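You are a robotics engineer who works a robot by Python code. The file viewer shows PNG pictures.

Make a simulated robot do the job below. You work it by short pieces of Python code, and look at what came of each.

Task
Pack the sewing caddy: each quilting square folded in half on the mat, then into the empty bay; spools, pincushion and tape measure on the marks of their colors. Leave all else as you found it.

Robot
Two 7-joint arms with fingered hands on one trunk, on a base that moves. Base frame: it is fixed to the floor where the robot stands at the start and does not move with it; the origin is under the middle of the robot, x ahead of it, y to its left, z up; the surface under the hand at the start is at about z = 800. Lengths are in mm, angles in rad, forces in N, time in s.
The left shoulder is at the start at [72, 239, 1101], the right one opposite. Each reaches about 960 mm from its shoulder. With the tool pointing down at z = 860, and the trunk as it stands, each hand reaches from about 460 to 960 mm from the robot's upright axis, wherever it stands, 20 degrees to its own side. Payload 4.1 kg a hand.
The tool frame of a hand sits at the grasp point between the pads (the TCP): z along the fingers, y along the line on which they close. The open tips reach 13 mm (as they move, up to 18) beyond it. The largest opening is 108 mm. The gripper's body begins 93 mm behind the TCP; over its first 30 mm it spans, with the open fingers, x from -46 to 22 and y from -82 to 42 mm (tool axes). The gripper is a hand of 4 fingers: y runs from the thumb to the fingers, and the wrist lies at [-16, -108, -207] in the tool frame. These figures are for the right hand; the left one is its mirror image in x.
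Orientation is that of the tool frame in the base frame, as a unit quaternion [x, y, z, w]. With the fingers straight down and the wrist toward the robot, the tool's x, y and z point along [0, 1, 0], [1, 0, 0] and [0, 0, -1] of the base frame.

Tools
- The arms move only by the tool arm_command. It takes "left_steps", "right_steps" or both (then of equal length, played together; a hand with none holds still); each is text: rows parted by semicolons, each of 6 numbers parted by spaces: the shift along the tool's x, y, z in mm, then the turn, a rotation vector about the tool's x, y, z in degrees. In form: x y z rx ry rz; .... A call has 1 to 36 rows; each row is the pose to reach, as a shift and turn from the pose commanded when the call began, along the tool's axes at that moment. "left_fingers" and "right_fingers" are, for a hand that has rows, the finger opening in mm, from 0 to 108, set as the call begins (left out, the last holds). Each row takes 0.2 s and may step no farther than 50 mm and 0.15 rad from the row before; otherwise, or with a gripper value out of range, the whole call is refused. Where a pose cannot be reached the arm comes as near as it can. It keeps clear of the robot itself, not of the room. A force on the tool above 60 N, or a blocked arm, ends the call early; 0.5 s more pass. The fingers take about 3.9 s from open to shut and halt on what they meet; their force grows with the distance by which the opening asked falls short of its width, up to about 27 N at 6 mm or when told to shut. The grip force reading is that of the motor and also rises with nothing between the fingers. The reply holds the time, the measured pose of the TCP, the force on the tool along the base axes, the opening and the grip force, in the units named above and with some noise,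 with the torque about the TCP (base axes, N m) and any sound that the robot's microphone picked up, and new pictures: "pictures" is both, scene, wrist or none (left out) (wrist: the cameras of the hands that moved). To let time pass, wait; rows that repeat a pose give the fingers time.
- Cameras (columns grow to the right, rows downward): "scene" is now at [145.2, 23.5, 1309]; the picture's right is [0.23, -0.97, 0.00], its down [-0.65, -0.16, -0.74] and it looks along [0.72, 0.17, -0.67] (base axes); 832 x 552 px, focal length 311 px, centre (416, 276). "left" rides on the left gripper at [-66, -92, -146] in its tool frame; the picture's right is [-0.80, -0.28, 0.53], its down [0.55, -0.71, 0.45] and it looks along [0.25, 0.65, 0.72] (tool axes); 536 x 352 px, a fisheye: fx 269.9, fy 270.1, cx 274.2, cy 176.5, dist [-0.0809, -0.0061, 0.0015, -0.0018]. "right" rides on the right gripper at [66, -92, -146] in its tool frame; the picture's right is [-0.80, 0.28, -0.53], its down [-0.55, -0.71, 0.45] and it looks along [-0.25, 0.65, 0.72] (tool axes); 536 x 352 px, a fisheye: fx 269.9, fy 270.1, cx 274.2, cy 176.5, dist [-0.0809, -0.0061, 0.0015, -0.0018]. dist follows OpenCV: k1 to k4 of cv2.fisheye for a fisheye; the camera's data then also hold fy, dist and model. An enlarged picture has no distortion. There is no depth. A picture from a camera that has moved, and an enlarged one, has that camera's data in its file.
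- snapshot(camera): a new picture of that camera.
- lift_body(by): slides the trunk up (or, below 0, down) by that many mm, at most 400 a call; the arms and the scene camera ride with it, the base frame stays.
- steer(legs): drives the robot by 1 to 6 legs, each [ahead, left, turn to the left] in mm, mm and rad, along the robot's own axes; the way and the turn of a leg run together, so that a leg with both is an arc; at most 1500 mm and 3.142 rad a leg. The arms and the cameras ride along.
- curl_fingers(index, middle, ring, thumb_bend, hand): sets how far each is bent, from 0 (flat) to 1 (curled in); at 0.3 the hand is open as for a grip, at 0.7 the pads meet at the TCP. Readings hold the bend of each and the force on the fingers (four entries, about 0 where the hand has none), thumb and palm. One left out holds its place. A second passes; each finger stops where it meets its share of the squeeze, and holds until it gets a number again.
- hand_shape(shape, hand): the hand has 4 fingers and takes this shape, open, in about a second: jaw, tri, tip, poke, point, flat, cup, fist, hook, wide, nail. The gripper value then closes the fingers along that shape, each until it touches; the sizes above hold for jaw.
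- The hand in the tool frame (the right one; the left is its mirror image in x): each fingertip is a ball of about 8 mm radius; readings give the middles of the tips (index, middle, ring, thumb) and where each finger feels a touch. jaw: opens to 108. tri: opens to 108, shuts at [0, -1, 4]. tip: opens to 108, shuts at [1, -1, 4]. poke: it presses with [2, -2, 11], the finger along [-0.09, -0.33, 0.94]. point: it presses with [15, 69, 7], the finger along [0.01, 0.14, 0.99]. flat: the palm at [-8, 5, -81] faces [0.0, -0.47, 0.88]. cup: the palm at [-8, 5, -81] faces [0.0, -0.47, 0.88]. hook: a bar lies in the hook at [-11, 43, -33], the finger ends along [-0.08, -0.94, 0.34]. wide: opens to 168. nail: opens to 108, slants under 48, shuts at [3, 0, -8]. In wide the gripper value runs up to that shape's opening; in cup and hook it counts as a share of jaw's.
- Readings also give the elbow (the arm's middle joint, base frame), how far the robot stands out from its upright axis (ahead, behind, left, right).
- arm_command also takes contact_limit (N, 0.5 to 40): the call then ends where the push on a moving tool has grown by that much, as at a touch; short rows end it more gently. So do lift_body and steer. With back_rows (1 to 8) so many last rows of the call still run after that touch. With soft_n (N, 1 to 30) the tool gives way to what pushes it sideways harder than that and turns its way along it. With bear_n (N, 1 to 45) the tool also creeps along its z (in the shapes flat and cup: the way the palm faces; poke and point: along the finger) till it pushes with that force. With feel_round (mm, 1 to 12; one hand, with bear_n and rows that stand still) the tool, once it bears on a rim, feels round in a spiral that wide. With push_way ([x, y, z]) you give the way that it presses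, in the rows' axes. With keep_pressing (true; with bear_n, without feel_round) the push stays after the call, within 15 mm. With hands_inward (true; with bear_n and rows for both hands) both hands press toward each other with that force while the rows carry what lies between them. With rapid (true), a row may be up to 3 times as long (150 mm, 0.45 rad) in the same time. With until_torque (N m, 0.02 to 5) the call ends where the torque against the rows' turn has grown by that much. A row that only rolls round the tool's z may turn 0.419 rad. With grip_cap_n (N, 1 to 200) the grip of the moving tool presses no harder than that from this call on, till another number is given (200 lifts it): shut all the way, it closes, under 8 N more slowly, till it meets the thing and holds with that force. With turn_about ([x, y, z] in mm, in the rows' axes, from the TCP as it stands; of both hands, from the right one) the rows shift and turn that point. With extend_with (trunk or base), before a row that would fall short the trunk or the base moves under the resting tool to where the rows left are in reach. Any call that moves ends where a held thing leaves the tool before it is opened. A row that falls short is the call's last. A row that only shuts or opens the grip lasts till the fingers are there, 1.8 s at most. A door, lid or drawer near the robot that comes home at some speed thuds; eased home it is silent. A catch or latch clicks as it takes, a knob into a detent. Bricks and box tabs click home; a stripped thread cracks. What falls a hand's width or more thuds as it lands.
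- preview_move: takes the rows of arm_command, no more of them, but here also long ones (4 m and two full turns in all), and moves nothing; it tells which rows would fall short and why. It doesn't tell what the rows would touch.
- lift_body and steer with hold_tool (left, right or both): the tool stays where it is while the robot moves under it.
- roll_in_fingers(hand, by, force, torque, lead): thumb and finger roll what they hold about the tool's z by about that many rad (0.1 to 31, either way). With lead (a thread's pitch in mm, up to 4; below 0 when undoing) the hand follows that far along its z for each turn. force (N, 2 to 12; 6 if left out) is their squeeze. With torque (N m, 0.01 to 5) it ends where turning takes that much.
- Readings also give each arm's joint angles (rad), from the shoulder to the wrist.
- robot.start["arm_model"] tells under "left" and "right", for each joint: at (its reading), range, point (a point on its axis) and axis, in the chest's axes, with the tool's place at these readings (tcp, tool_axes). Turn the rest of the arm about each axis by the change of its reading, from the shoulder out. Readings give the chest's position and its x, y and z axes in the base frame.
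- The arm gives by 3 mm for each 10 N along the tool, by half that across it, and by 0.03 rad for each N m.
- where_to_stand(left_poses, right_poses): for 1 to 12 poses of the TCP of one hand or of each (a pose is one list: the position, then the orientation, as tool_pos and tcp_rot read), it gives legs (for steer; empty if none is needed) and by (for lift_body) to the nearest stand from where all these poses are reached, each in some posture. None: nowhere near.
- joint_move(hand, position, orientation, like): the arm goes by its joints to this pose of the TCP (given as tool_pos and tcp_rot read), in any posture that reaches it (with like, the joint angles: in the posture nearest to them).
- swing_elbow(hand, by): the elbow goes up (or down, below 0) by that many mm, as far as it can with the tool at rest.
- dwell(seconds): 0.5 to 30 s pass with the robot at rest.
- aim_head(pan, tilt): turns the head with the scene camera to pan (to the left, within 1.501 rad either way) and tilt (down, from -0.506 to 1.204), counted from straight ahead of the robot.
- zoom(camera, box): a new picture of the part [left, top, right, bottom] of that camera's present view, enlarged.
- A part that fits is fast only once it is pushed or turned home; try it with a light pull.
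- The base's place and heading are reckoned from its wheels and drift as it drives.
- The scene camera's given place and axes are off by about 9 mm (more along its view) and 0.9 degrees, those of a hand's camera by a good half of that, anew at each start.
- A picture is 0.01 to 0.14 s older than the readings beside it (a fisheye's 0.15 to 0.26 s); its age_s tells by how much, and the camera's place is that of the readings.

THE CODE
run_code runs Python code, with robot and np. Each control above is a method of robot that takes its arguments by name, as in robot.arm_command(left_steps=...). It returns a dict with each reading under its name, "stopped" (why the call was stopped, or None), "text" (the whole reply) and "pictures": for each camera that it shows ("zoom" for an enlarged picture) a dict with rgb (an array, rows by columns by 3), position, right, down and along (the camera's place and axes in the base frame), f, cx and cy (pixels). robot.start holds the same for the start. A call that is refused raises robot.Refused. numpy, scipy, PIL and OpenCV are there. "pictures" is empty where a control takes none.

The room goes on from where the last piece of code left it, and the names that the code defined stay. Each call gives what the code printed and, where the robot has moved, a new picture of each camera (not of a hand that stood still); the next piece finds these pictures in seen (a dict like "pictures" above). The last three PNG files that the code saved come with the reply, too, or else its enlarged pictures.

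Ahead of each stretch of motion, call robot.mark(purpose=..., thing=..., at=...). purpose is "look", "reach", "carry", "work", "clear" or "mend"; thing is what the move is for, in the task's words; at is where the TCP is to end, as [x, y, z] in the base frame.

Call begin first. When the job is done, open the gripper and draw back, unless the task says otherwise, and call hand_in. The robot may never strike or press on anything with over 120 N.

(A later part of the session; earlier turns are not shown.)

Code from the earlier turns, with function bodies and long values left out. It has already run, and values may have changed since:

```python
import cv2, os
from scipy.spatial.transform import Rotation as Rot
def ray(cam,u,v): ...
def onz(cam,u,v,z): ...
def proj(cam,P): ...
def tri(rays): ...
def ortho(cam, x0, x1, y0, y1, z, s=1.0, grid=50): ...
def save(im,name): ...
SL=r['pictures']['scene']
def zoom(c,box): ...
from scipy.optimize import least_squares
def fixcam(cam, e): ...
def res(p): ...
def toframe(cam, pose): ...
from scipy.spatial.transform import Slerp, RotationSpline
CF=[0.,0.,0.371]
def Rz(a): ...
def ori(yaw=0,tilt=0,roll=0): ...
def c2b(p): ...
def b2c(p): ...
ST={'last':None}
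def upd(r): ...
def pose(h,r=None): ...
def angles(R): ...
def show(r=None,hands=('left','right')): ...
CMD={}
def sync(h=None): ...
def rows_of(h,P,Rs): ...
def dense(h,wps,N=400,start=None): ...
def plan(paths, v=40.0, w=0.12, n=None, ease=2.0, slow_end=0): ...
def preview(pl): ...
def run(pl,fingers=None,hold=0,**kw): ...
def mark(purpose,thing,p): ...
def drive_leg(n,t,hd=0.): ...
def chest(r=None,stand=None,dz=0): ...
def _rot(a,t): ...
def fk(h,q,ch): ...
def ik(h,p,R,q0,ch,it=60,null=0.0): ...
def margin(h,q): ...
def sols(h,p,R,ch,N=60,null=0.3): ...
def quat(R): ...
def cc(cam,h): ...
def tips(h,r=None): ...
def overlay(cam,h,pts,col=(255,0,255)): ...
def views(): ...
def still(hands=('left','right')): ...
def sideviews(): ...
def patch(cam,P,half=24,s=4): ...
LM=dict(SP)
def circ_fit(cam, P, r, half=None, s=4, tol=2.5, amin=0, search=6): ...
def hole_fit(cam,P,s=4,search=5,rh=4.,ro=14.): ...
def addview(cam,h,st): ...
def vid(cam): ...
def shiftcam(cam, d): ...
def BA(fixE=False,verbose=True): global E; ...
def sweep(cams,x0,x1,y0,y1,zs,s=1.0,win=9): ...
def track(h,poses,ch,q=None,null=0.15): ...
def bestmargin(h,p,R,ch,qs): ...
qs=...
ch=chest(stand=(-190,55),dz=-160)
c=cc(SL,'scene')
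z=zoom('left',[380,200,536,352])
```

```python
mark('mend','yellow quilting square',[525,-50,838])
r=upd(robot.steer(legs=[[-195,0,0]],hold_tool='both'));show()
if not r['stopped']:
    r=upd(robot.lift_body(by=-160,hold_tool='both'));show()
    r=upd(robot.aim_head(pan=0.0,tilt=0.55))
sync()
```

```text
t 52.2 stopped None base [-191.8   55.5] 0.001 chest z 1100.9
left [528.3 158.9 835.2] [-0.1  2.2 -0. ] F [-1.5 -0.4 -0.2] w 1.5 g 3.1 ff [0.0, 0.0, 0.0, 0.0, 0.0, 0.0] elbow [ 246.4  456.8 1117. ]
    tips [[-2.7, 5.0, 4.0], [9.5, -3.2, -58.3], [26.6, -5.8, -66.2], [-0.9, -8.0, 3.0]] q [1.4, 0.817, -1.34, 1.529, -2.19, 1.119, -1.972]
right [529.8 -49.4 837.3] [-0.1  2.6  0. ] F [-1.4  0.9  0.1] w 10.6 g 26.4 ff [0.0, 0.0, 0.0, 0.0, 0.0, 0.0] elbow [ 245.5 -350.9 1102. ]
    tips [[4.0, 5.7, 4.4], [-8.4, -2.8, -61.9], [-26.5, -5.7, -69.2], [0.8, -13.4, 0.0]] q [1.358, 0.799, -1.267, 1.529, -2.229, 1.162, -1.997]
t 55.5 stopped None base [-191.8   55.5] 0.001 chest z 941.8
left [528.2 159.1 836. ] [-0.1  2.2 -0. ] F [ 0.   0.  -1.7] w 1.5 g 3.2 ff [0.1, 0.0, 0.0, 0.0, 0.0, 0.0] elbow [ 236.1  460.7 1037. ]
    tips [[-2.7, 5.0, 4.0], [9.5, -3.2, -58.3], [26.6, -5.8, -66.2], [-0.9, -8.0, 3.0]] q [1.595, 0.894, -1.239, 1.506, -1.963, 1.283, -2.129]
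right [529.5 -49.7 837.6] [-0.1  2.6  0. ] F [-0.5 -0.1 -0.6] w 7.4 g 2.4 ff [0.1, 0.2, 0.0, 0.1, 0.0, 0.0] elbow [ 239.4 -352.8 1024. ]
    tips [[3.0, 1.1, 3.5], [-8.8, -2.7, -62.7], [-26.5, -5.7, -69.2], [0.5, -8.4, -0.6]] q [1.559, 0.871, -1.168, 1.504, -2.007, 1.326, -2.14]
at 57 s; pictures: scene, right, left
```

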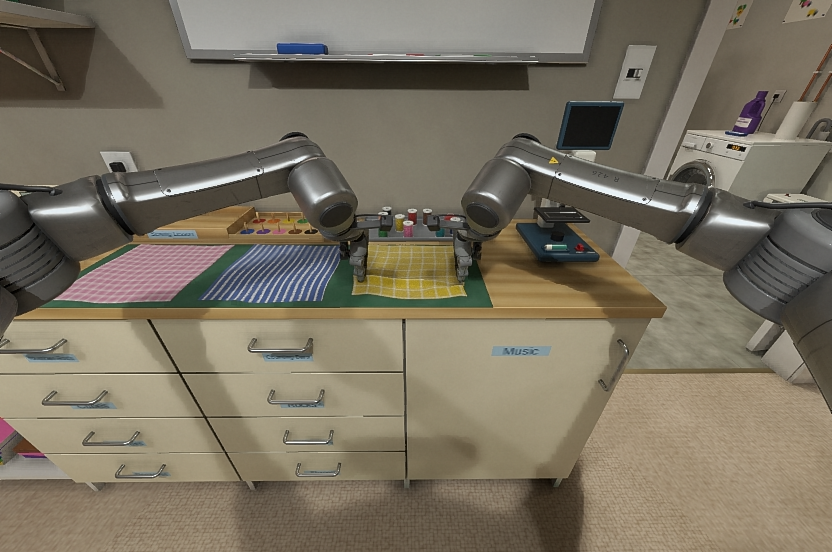

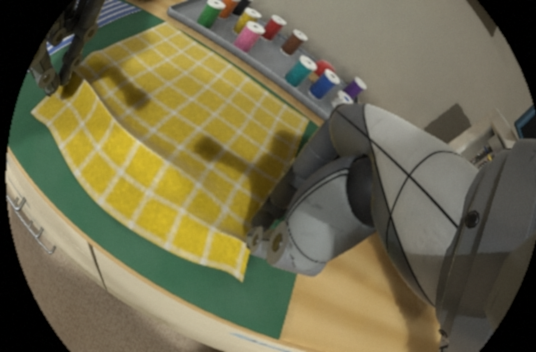

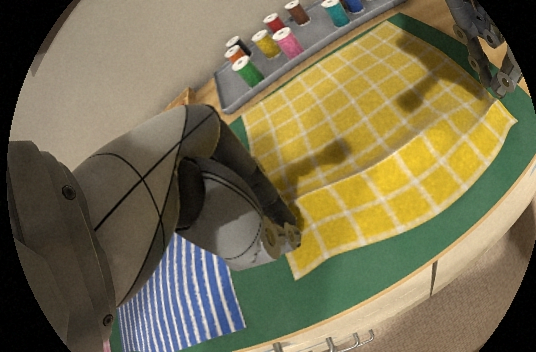

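```python
GONE=set()
def detect(cam,h,search=5):
    c=cc(cam,h);out=[]
    for n,P in LM.items():
        if n in GONE or n.startswith('mat'): continue
        if n.startswith('m_'):
            o=circ_fit(c,P,18.7,search=search+1)
            if o is None or o[2]<0.65 or abs(o[1]-18.7)>0.7: continue
        else:
            o=hole_fit(c,P,rh=5.5 if n=='tape' else 4,search=search)
            if o is None or o[1]<0.72: continue
        out.append((n,o[0],proj(c,o[0])[0]))
    return out
def zoomat(h,pts,pad=8):
    cam=robot.snapshot(camera=h)['pictures'][h];uv=proj(cc(cam,h),pts);H,W=cam['rgb'].shape[:2]
    b=[max(0,uv[:,0].min()-pad),max(0,uv[:,1].min()-pad),min(W,uv[:,0].max()+pad),min(H,uv[:,1].max()+pad)]
    if b[2]-b[0]<10 or b[3]-b[1]<10: return None
    return zoom(h,b)
def boxpts(n0,n1,t0,t1,z0,z1): return np.array([[n,t,z] for n in(n0,n1) for t in(t0,t1) for z in(z0,z1)],float)
NST=[1]
def locate(views,search=7,apply=True):
    global CF
    D=[(cc(cam,h),detect(cam,h,search),h,cam) for cam,h in views if cam is not None]
    o=np.array([600,np.mean([pose(h)[0][1] for h in('left','right')]),0])
    def rs(d):
        r=[np.array([d[2]/0.006])]
        for c,L,h,_ in D:
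            if not L: continue
            P=np.array([LM[l[0]] for l in L]);Q=(P-o)@Rz(d[2]).T+o+[d[0],d[1],0];dist=np.linalg.norm(P-c['position'],axis=1)
            r.append(((proj(c,Q)-np.array([l[2] for l in L]))/((0.4+0.0015*dist)*c['f']/dist)[:,None]).ravel())
        return np.concatenate(r)
    s=least_squares(rs,np.zeros(3),loss='soft_l1',x_scale=[1,1,.002]);d=s.x
    for c,L,h,_ in D:
        if L: print(h,len(L),np.mean([l[1]-LM[l[0]] for l in L],0)[:2])
    print('shift',d[:2],round(d[2],4),'rms',np.sqrt(np.mean(s.fun**2)).round(2))
    if apply:
        old={h:(c2b(CMD[h][0]),Rz(CF[2])@CMD[h][1]) for h in CMD}
        org=c2b(Rz(d[2])@(-o)+o+[d[0],d[1],0]);CF=[org[0],org[1],CF[2]+d[2]]
        for h in old: CMD[h]=(b2c(old[h][0]),Rz(-CF[2])@old[h][1])
    return D
TRAY=boxpts(755,905,-150,160,830,855);PEGS=boxpts(765,900,315,545,810,815)
D=locate([(zoomat('scene',TRAY),'scene'),(zoomat('scene',PEGS),'scene'),(zoomat('left',TRAY),'left'),(zoomat('right',TRAY),'right')])
show()
def top(h,n0,n1,t0,t1,z=804,s=2.0):
    cam=zoomat(h,boxpts(n0,n1,t0,t1,z,z),3) if h=='scene' else robot.snapshot(camera=h)['pictures'][h]
    return ortho(cc(cam,h),n0,n1,t0,t1,z,s)
save(np.hstack([top(h,420,750,-110,215,s=1.6) for h in('scene','left','right')]),'a.png')
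```

```text
scene 6 [1.5 0.5]
scene 9 [1. 0.]
left 11 [0.5 0.7]
right 11 [2.7 0.4]
shift [1.5 0.4] -0.0001 rms 0.32
t 56.8 stopped None base [-193.3   55. ] 0.001 chest z 941.8
left [526.7 158.7 835.5] [-0.1  2.2 -0. ] F [ 0.   0.1 -1.7] w 1.5 g 3.1 ff [0.0, 0.0, 0.0, 0.0, 0.0, 0.0] elbow [ 234.2  459.4 1037. ]
    tips [[-2.7, 5.0, 4.0], [9.5, -3.2, -58.3], [26.6, -5.8, -66.2], [-0.9, -8.0, 3.0]] q [1.595, 0.894, -1.239, 1.506, -1.963, 1.283, -2.129]
right [528.1 -50.  837.2] [-0.1  2.6  0. ] F [-0.5 -0.1 -0.6] w 3.0 g 3.4 ff [0.0, 0.0, 0.0, 0.0, 0.0, 0.0] elbow [ 238.3 -352.3 1024. ]
    tips [[2.1, 4.3, 3.7], [-8.6, -4.0, -57.9], [-26.6, -5.4, -65.9], [1.1, -10.7, 1.7]] q [1.559, 0.869, -1.169, 1.504, -2.007, 1.326, -2.14]
at 57 s; pictures: a.png
```

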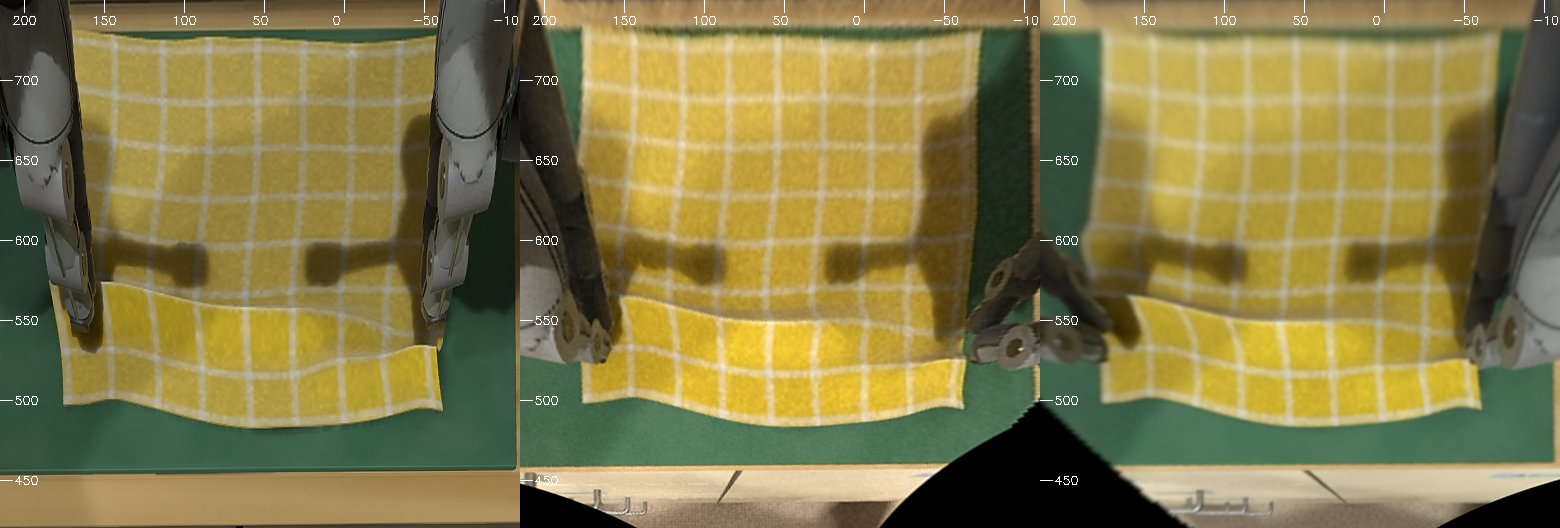

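```python
def tcp_for(tip_pos,tip_tool,R): return np.array(tip_pos,float)-R@np.array(tip_tool,float)
TT={'left':157,'right':-45}
Rq=ori(0,12)
mark('mend','yellow quilting square',tcp_for((535,-45,824),(0,46,5),Rq))
pl=plan({h:[(tcp_for((535,TT[h],834),(0,46,5),ori(0,6))+[0,0,6],ori(0,6)),(tcp_for((535,TT[h],826),(0,46,5),Rq),Rq)] for h in TT},n=4)
r=run({h:([CMD[h][0]+[0,0,3]],[CMD[h][1]]) for h in TT},fingers=76,hold=0) if False else None
# open while gliding back; the descent comes last, when the thumbs are beyond the counter
P={}
for h in TT:
    p0,Q0=CMD[h];g=tcp_for((535,TT[h],824),(0,46,5),Rq);sl=Slerp([0,1],Rot.from_matrix([Q0,Rq]));n=14
    s=(1-np.cos(np.pi*np.arange(1,n+1)/n))/2;zz=np.clip((np.arange(1,n+1)-8)/6,0,1);zz=(1-np.cos(np.pi*zz))/2
    P[h]=([np.r_[p0[:2]+(g[:2]-p0[:2])*a,p0[2]+(g[2]-p0[2])*b] for a,b in zip(s,zz)],[sl(a).as_matrix() for a in s])
r=run(P,fingers=76,hold=1);show()
print(np.vstack([tips('left')[[0,3]],tips('right')[[0,3]]]))
def gam(im,g=0.75): return np.clip(255*(im/255.)**g,0,255).astype(np.uint8)
def look(n0=420,n1=620):
    a=zoomat('scene',boxpts(n0,n1,TT['right']-45,TT['left']+45,790,830),2);save(a['rgb'],'a.png')
    b=zoom('left',[230,130,380,310]);c=zoom('right',[170,130,320,310]);save(np.hstack([gam(b['rgb']),gam(c['rgb'])]),'b.png')
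    d=zoom('left',[460,30,536,135]);e=zoom('right',[10,25,115,135]);save(np.hstack([gam(d['rgb']),gam(e['rgb'])]),'c.png')
    return a,b,c,d,e
V=look()
```

```text
t 60.3 stopped None base [-193.3   55. ] 0.001 chest z 941.8
left [488.9 156.9 819.3] [-0.1 11.9 -0.2] F [ 0.1 -0.4  0. ] w 77.1 g 0.0 ff [0.0, 0.0, 0.0, 0.1, 0.0, 0.0] elbow [ 220.6  485.  1034. ]
    tips [[-0.3, 46.3, 3.4], [10.0, -4.0, -51.5], [27.3, -8.5, -59.5], [5.6, -46.6, 2.9]] q [1.569, 0.965, -1.258, 1.808, -2.19, 1.29, -1.857]
right [488.9 -45.  819.1] [-0.1 11.7  0.1] F [1.5 0.3 1.4] w 75.2 g 0.0 ff [0.1, 0.0, 0.0, 0.1, 0.1, 0.0] elbow [ 226.  -375.5 1020. ]
    tips [[-0.3, 45.9, 4.4], [-9.3, -3.8, -51.3], [-26.9, -7.4, -59.8], [-5.5, -46.1, 2.8]] q [1.529, 0.932, -1.192, 1.798, -2.21, 1.339, -1.881]
[[534.9 156.5 825.6]
 [443.9 162.5 806.8]
 [534.8 -45.3 824.1]
 [444.4 -50.4 807. ]]
at 60 s; pictures: scene, right, left, a.png, b.png, c.png
```

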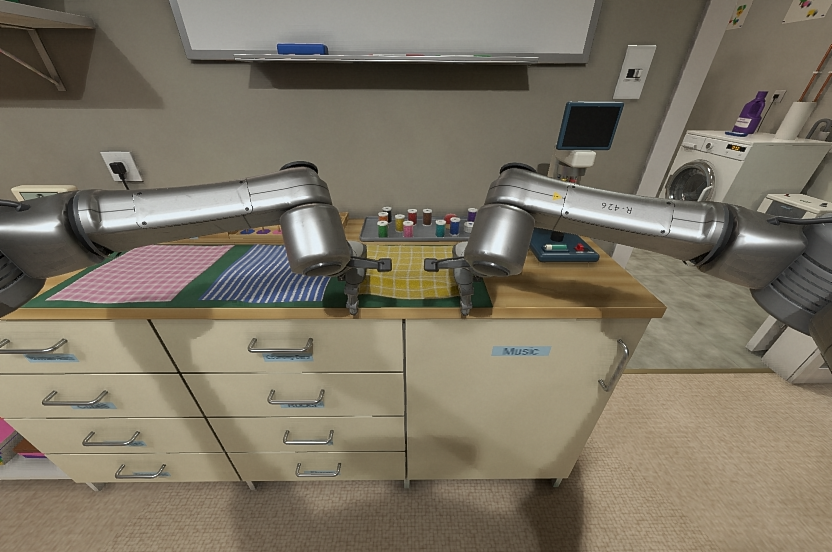

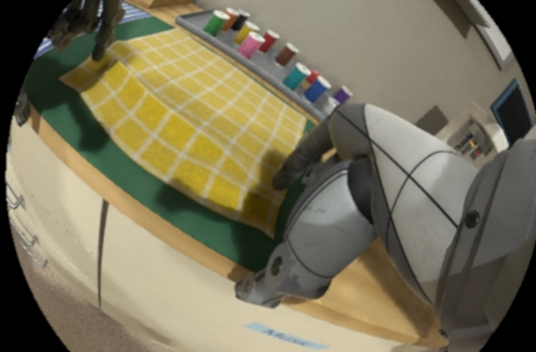

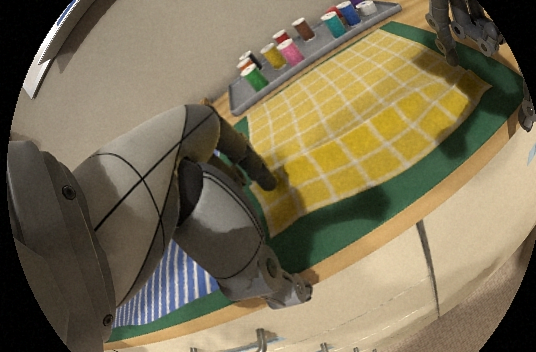

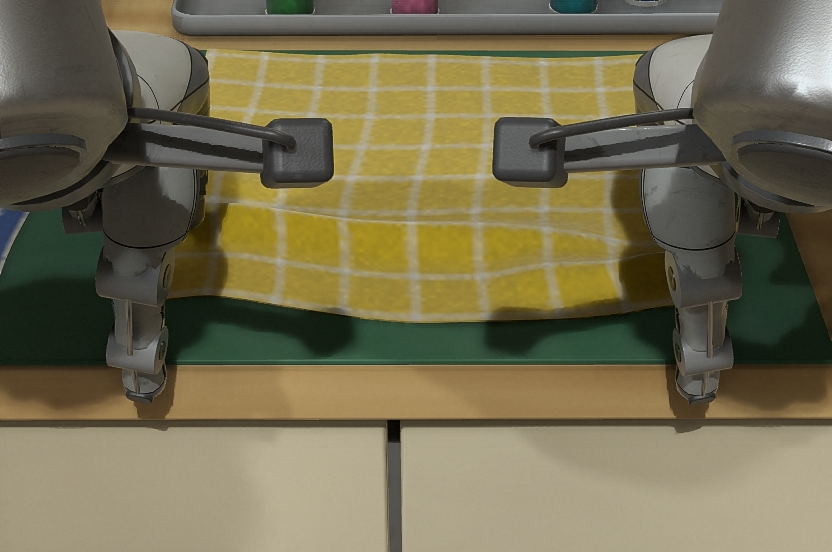

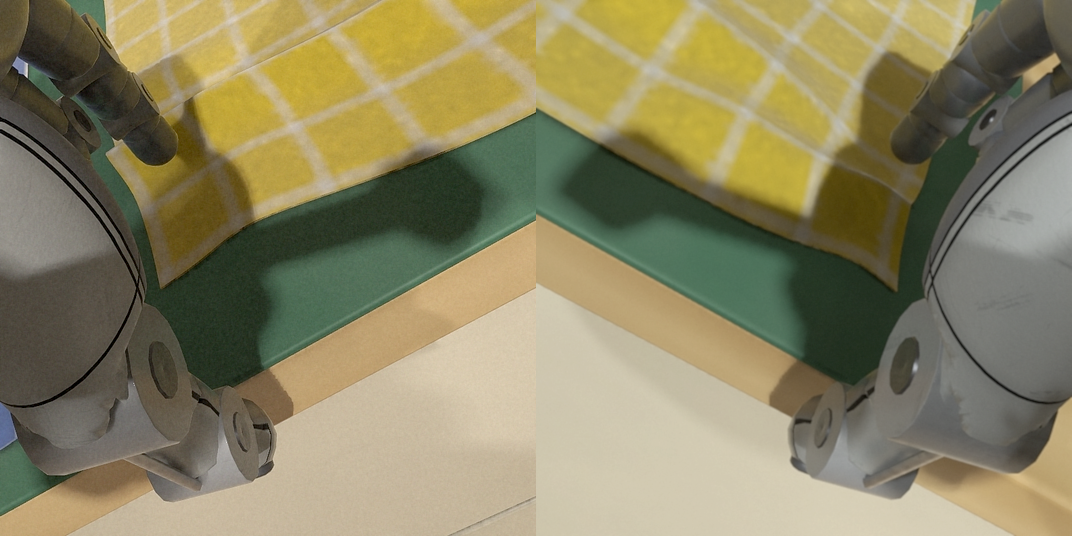

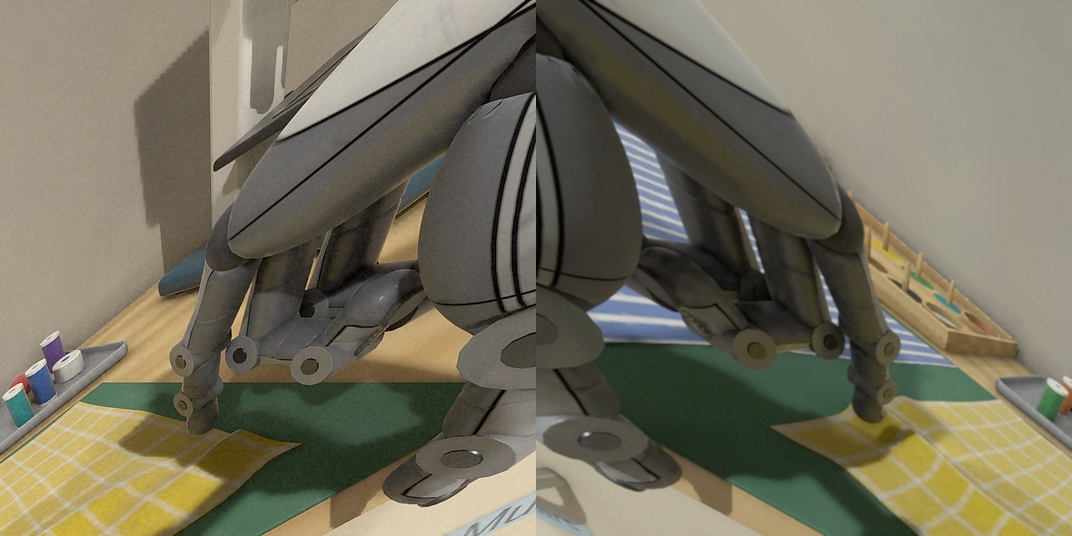

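```python
def idx(h): return np.array(ST['last'][h+'_fingertips'][0])
mark('work','yellow quilting square',tcp_for((505,-45,811.5),idx('right'),ori(0,18)))
def W(h,n,z,tl,tip=None): R=ori(0,tl);return (tcp_for((n,TT[h],z),idx(h) if tip is None else tip,R),R)
P={}
for h in TT:
    w=[W(h,535,817,12),W(h,535,812,12),W(h,534,811.5,12),W(h,528,811.5,13),W(h,520,811.5,15),W(h,512,811.5,17),W(h,505,811.5,18)]
    P[h]=([a[0] for a in w],[a[1] for a in w])
r=run(P,hold=1);show()
print(np.vstack([tips('left')[[0,3]],tips('right')[[0,3]]]),[ (k,r[k]) for k in r if 'touch' in k])
V=look()
```

```text
t 62.3 stopped None base [-193.3   55. ] 0.001 chest z 941.8
left [460.1 157.6 800.6] [-0.2 17.9  0.2] F [ 2.   0.5 -0.1] w 76.8 g 0.0 ff [0.0, 0.0, 0.0, 0.0, 0.1, 0.1] elbow [ 216.6  494.1 1025. ]
    tips [[-0.6, 46.8, 3.8], [10.0, -4.0, -51.5], [27.3, -8.5, -59.5], [5.6, -46.6, 2.9]] q [1.538, 0.984, -1.278, 1.995, -2.361, 1.353, -1.688]
right [460.  -45.1 801.6] [ 0.1 17.9 -0.1] F [ 1.3 -0.5  0.9] w 75.4 g 0.1 ff [0.1, 0.0, 0.0, 0.0, 0.0, 0.1] elbow [ 222.1 -385.7 1011. ]
    tips [[-0.3, 45.9, 4.4], [-9.3, -3.8, -51.3], [-26.9, -7.4, -59.8], [-5.5, -46.1, 2.8]] q [1.496, 0.955, -1.213, 1.988, -2.377, 1.395, -1.716]
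[[505.8 156.8 811.4]
 [416.6 163.3 783.5]
 [505.  -45.3 811.5]
 [417.  -50.7 784.8]] []
at 62 s; pictures: scene, right, left, a.png, b.png, c.png
```

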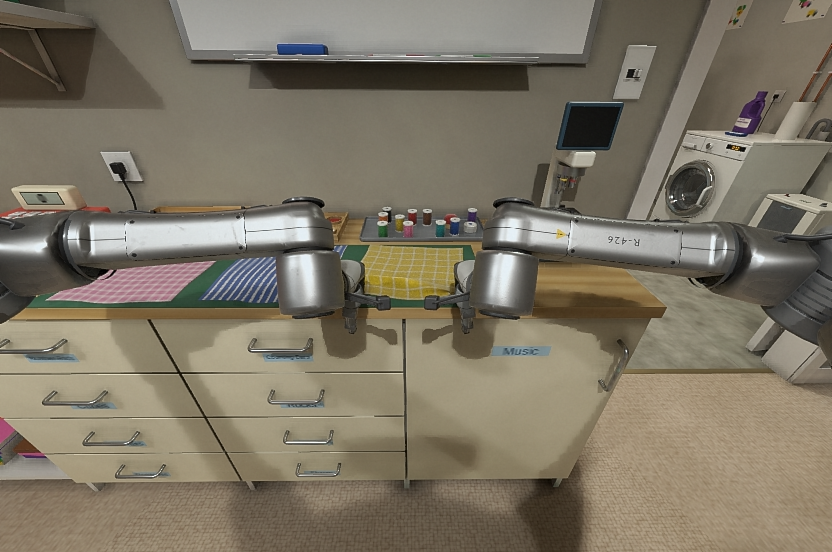

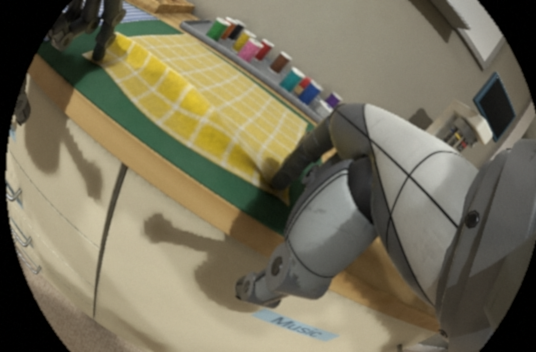

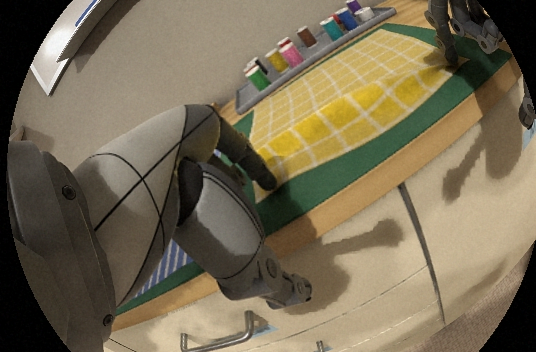

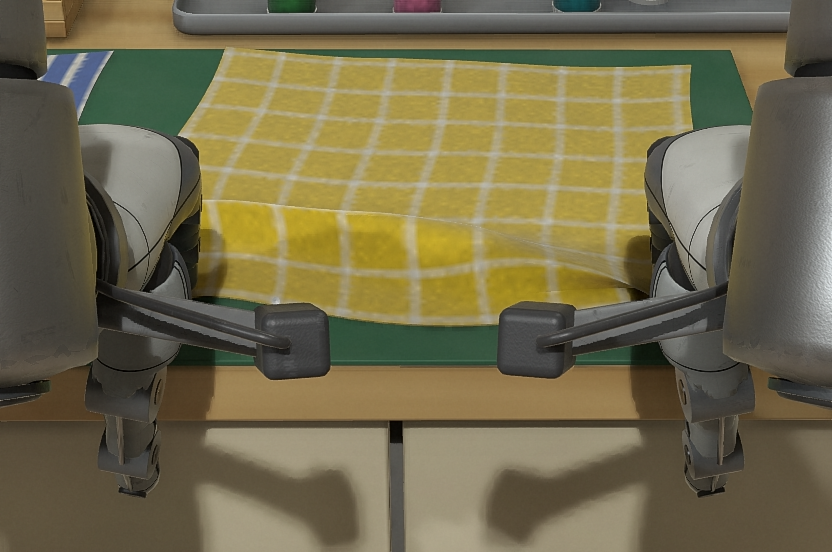

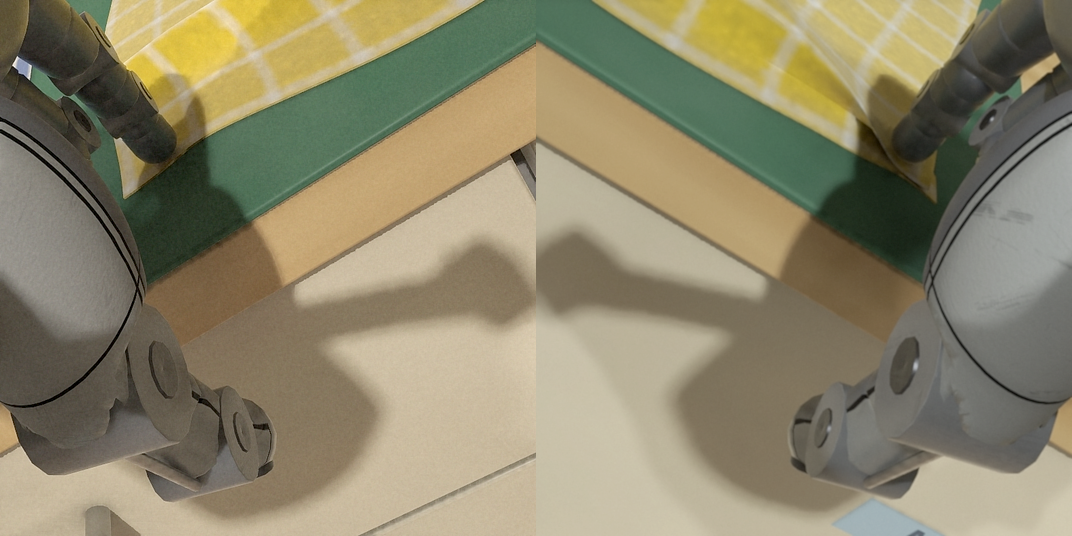

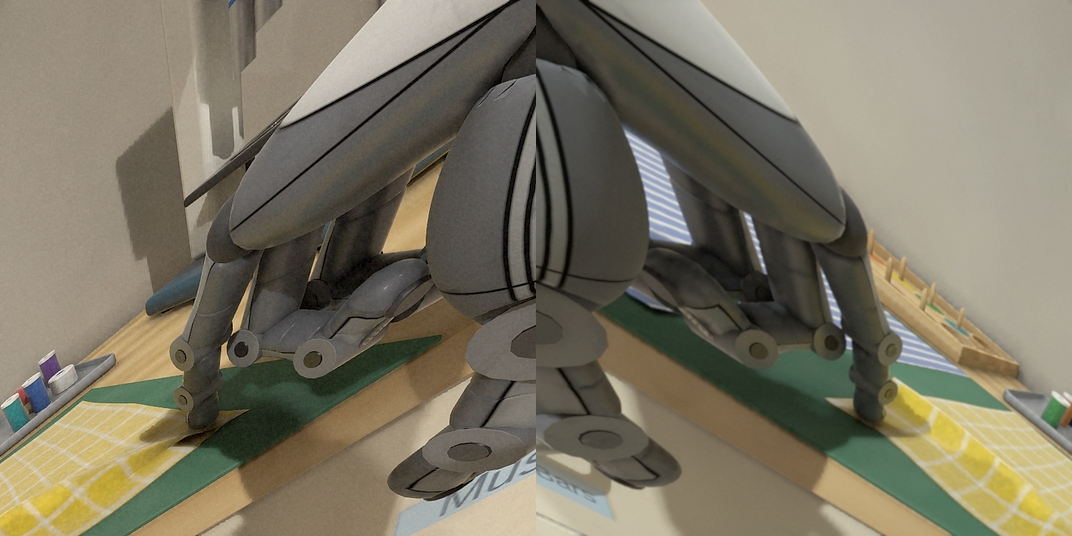

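```python
mark('work','yellow quilting square',tcp_for((485,-45,809),idx('right'),ori(0,20)))
P={}
for h in TT:
    w=[W(h,505,809,18),W(h,505,809,18),W(h,505,809,18)]
    P[h]=([a[0] for a in w],[a[1] for a in w])
r=run(P);show()
print(np.vstack([tips('left')[[0,3]],tips('right')[[0,3]]]),[ (k,r[k]) for k in r if 'touch' in k])
it={h:idx(h) for h in TT}
for h in TT:
    w=[W(h,502,809,18,(0,46,4)),W(h,496,809,19,(0,46,4)),W(h,490,809,20,(0,46,4)),W(h,486,809,20,(0,46,4))]
    P[h]=([a[0] for a in w],[a[1] for a in w])
r=run(P,hold=1);show()
print(np.vstack([tips('left')[[0,3]],tips('right')[[0,3]]]),[ (k,r[k]) for k in r if 'touch' in k])
V=look()
```

```text
t 63.4 stopped None base [-193.3   55. ] 0.001 chest z 941.9
left [459.1 157.2 799.7] [-0.2 18.2  0.1] F [ 2.3 -0.1  2.6] w 77.1 g 0.0 ff [0.1, 0.0, 0.0, 0.0, 0.0, 0.1] elbow [ 216.6  494.1 1024. ]
    tips [[-0.6, 46.8, 3.8], [10.0, -4.0, -51.5], [27.3, -8.5, -59.5], [5.6, -46.6, 2.9]] q [1.534, 0.984, -1.278, 2.0, -2.37, 1.353, -1.682]
right [459.7 -45.2 801. ] [ 0.1 18.3 -0. ] F [ 0.1 -0.1  4.6] w 77.9 g 0.0 ff [0.0, 0.0, 0.0, 0.1, 0.0, 0.0] elbow [ 222.1 -385.7 1010. ]
    tips [[-0.4, 46.2, 4.8], [-9.3, -3.8, -51.3], [-26.9, -7.4, -59.8], [-5.5, -46.1, 2.8]] q [1.492, 0.953, -1.215, 1.991, -2.388, 1.396, -1.71]
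[[504.7 156.4 810.7]
 [415.7 163.  782.4]
 [505.  -45.5 810.9]
 [416.8 -50.7 783.9]] []
t 64.6 stopped None base [-193.3   55. ] 0.001 chest z 941.8
left [441.6 156.8 797.8] [-0.2 20.2  0.1] F [1.8 0.9 1.2] w 77.3 g 0.1 ff [2.6, 0.1, 0.1, 0.1, 0.0, 0.0] elbow [ 215.5  496.7 1023. ]
    tips [[0.2, 45.5, 4.3], [10.0, -4.0, -51.5], [27.3, -8.5, -59.5], [5.6, -46.6, 2.9]] q [1.529, 0.991, -1.279, 2.084, -2.419, 1.405, -1.62]
right [441.7 -45.  798.6] [ 0.1 20.2  0.3] F [2.7 1.7 1.1] w 76.6 g 0.0 ff [0.4, 0.0, 0.0, 0.0, 0.0, 0.0] elbow [ 219.7 -389.1 1008. ]
    tips [[-0.4, 46.2, 4.8], [-9.3, -3.8, -51.3], [-26.9, -7.4, -59.8], [-5.5, -46.1, 2.8]] q [1.487, 0.963, -1.216, 2.077, -2.431, 1.44, -1.651]
[[485.7 156.9 809.4]
 [398.8 162.6 779. ]
 [486.7 -45.3 810. ]
 [399.4 -50.5 780. ]] [('left_touch', [[-1.4, 44.2, 11.0], None, None, None]), ('right_touch', [[-0.6, 43.2, 11.1], None, None, None])]
at 65 s; pictures: scene, right, left, a.png, b.png, c.png
```

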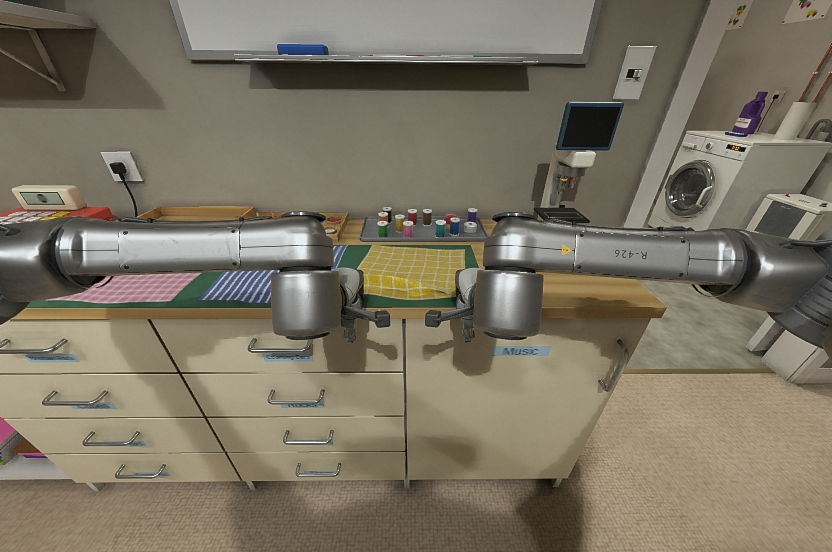

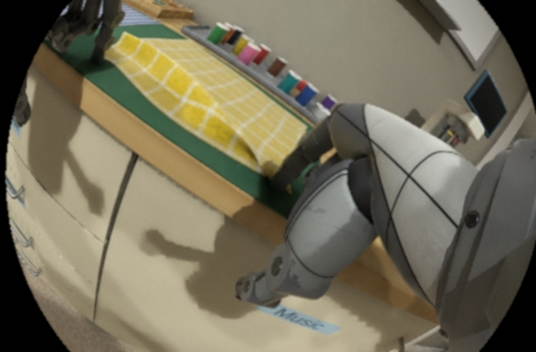

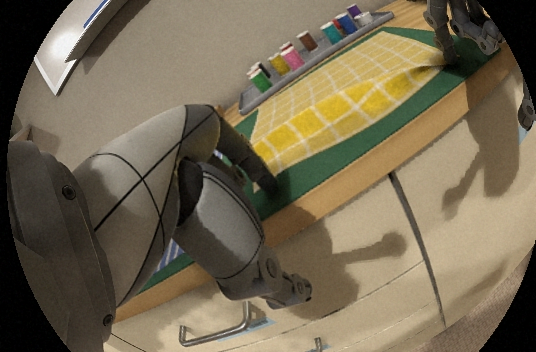

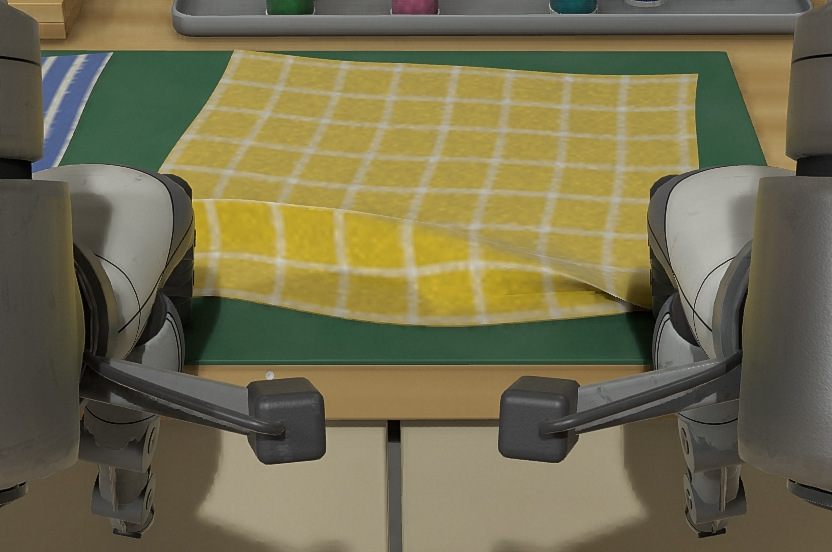

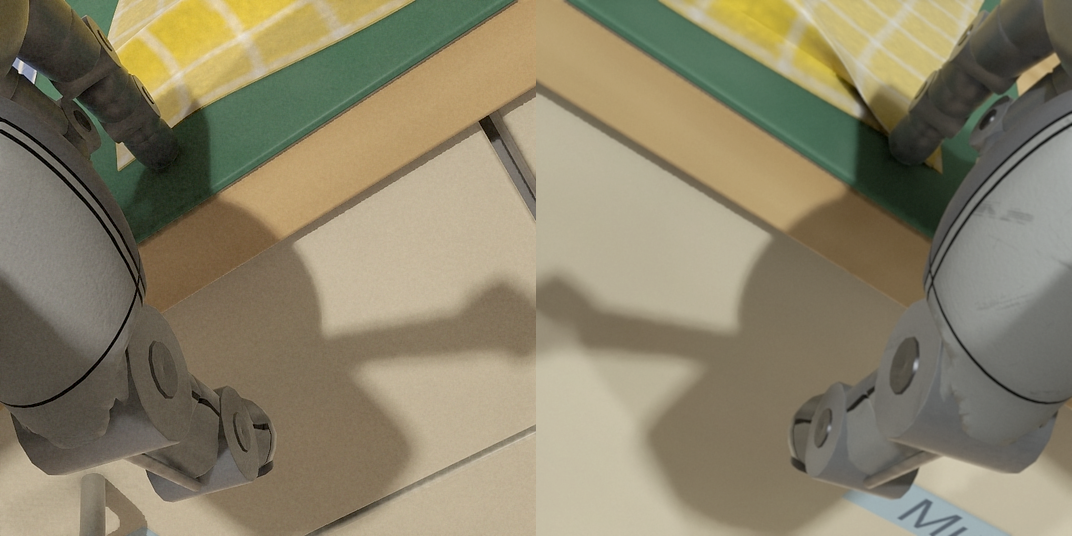

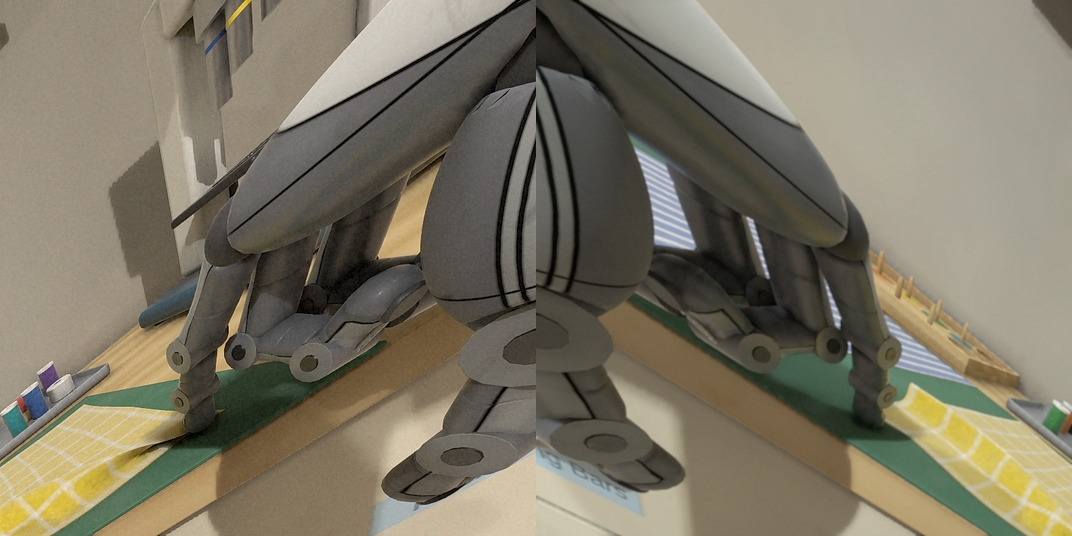

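```python
mark('mend','yellow quilting square',[470,-45,850])
pl=plan({h:[((446,TT[h],825),ori(0,17)),((470,TT[h],850),ori(0,6))] for h in TT},v=25)
r=run(pl,hold=1);show()
V=look()
def heights(n0,n1,t0,t1,zs=np.arange(800,845,1.),s=1.5):
    cams=[cc(zoomat('scene',boxpts(n0,n1,t0,t1,800,830),2),'scene')]+[cc(robot.snapshot(camera=h)['pictures'][h],h) for h in('left','right')]
    return cams
cams=heights(440,750,-110,215)
save(np.hstack([ortho(c,440,750,-110,215,804,1.6) for c in cams]),'b.png')
```

```text
t 66.0 stopped None base [-193.3   55. ] 0.001 chest z 941.8
left [469.3 156.9 850.4] [-0.2  6.1 -0.1] F [ 0.2 -1.5 -2.2] w 76.0 g 0.1 ff [0.0, 0.0, 0.0, 0.1, 0.1, 0.0] elbow [ 216.2  484.6 1053. ]
    tips [[-0.1, 45.0, 3.8], [10.0, -4.0, -51.5], [27.3, -8.5, -59.5], [5.6, -46.6, 2.9]] q [1.62, 0.979, -1.227, 1.768, -2.019, 1.349, -1.946]
right [470. -45. 851.] [ 0.1  5.9 -0.1] F [-0.4  0.8 -1.8] w 74.5 g 0.1 ff [0.0, 0.0, 0.0, 0.1, 0.0, 0.0] elbow [ 223.6 -373.4 1040. ]
    tips [[-0.2, 44.9, 3.6], [-9.3, -3.8, -51.3], [-26.9, -7.4, -59.8], [-5.5, -46.1, 2.8]] q [1.583, 0.944, -1.164, 1.756, -2.046, 1.4, -1.963]
at 66 s; pictures: scene, right, left, a.png, c.png, b.png
```

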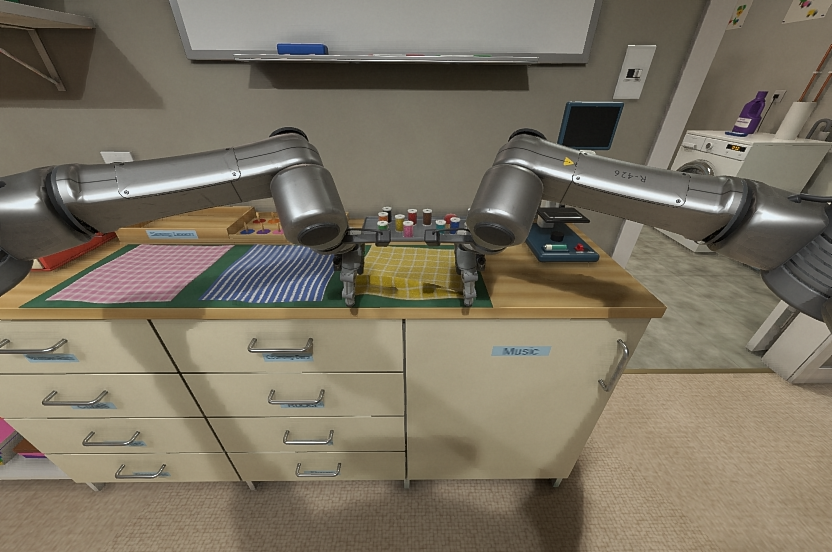

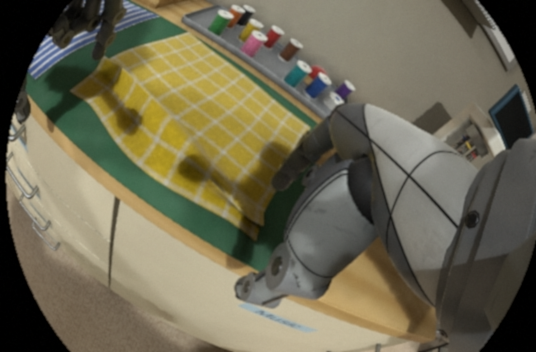

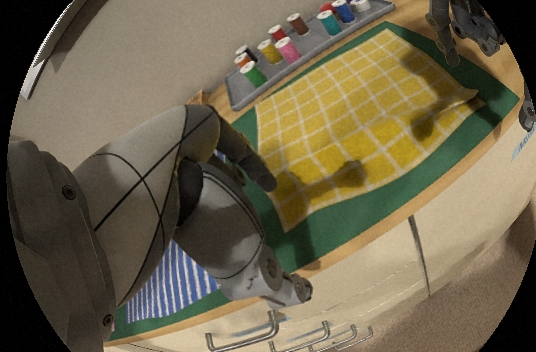

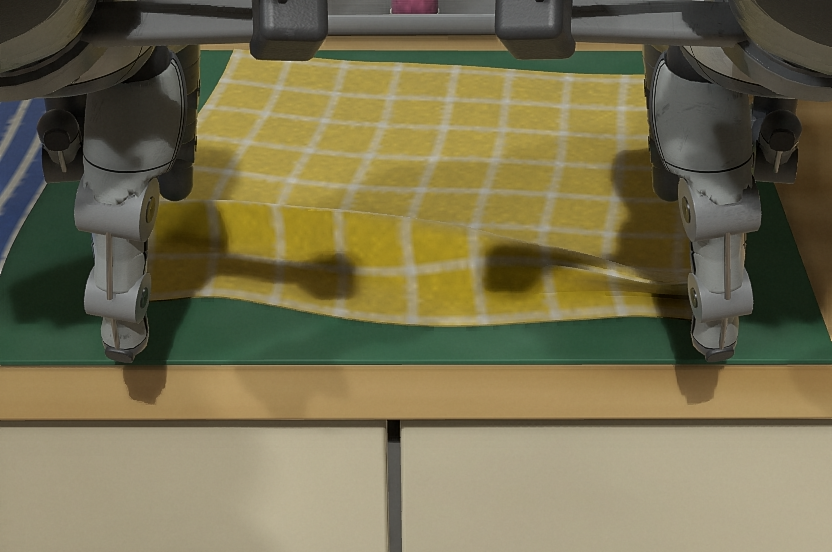

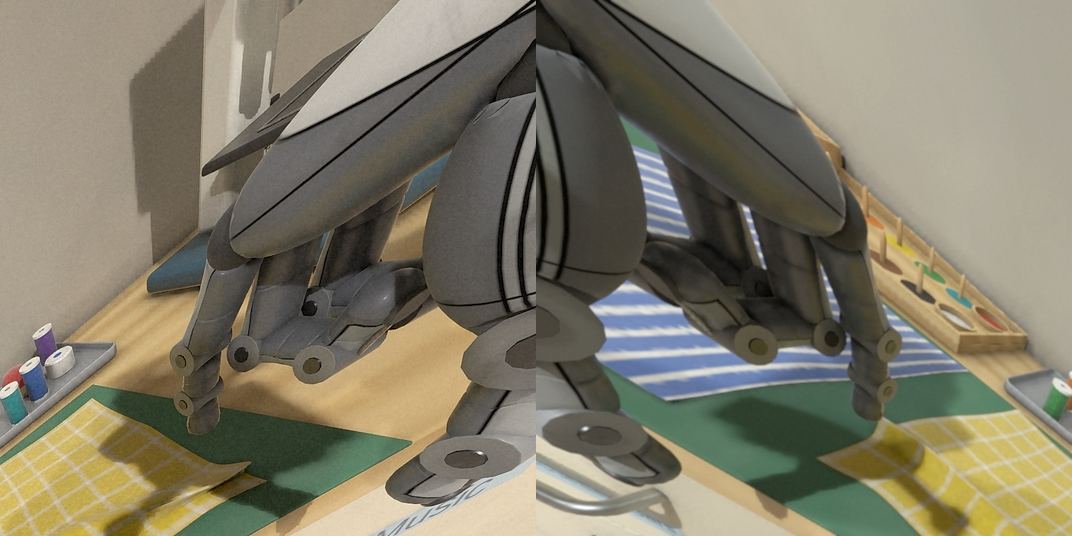

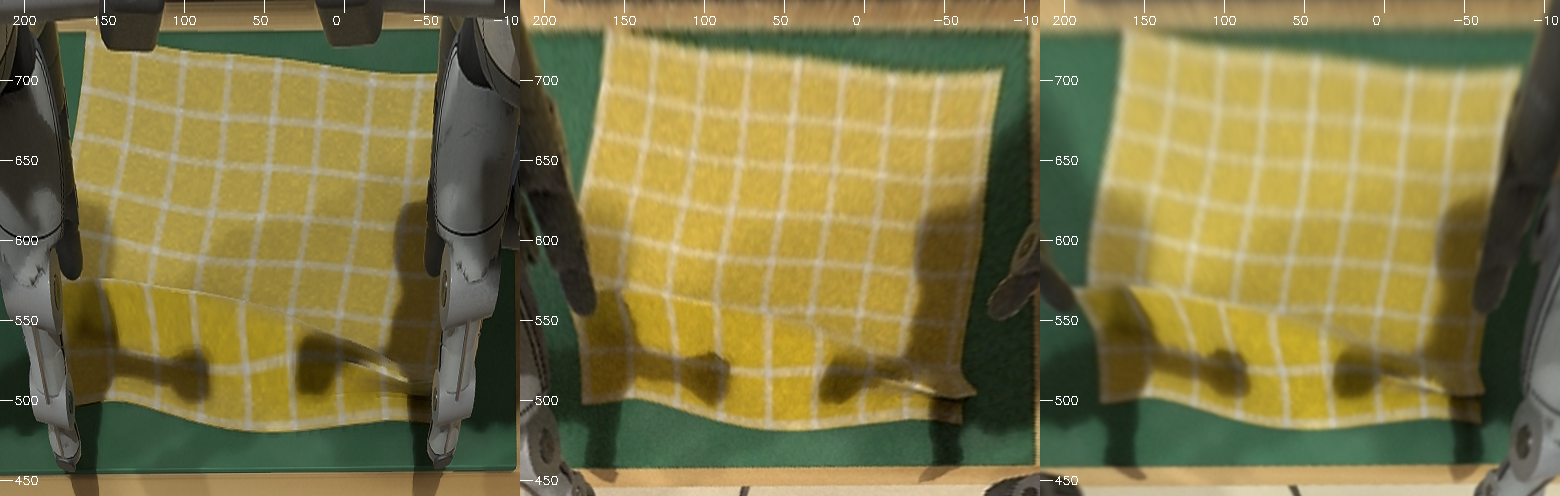

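```python
a=zoomat('left',boxpts(470,550,-75,10,802,825),1);b=zoomat('right',boxpts(470,550,-75,10,802,825),1)
c=zoomat('right',boxpts(480,590,100,185,802,825),1);d=zoomat('left',boxpts(480,590,100,185,802,825),1)
save(np.hstack([gam(a['rgb']),gam(b['rgb'])]),'a.png');save(np.hstack([gam(c['rgb']),gam(d['rgb'])]),'b.png')
e=zoomat('scene',boxpts(470,550,-75,60,802,825),1);save(gam(e['rgb']),'c.png')
QQ=(a,b,c,d,e)
```

```text
at 66 s; pictures: a.png, b.png, c.png
```

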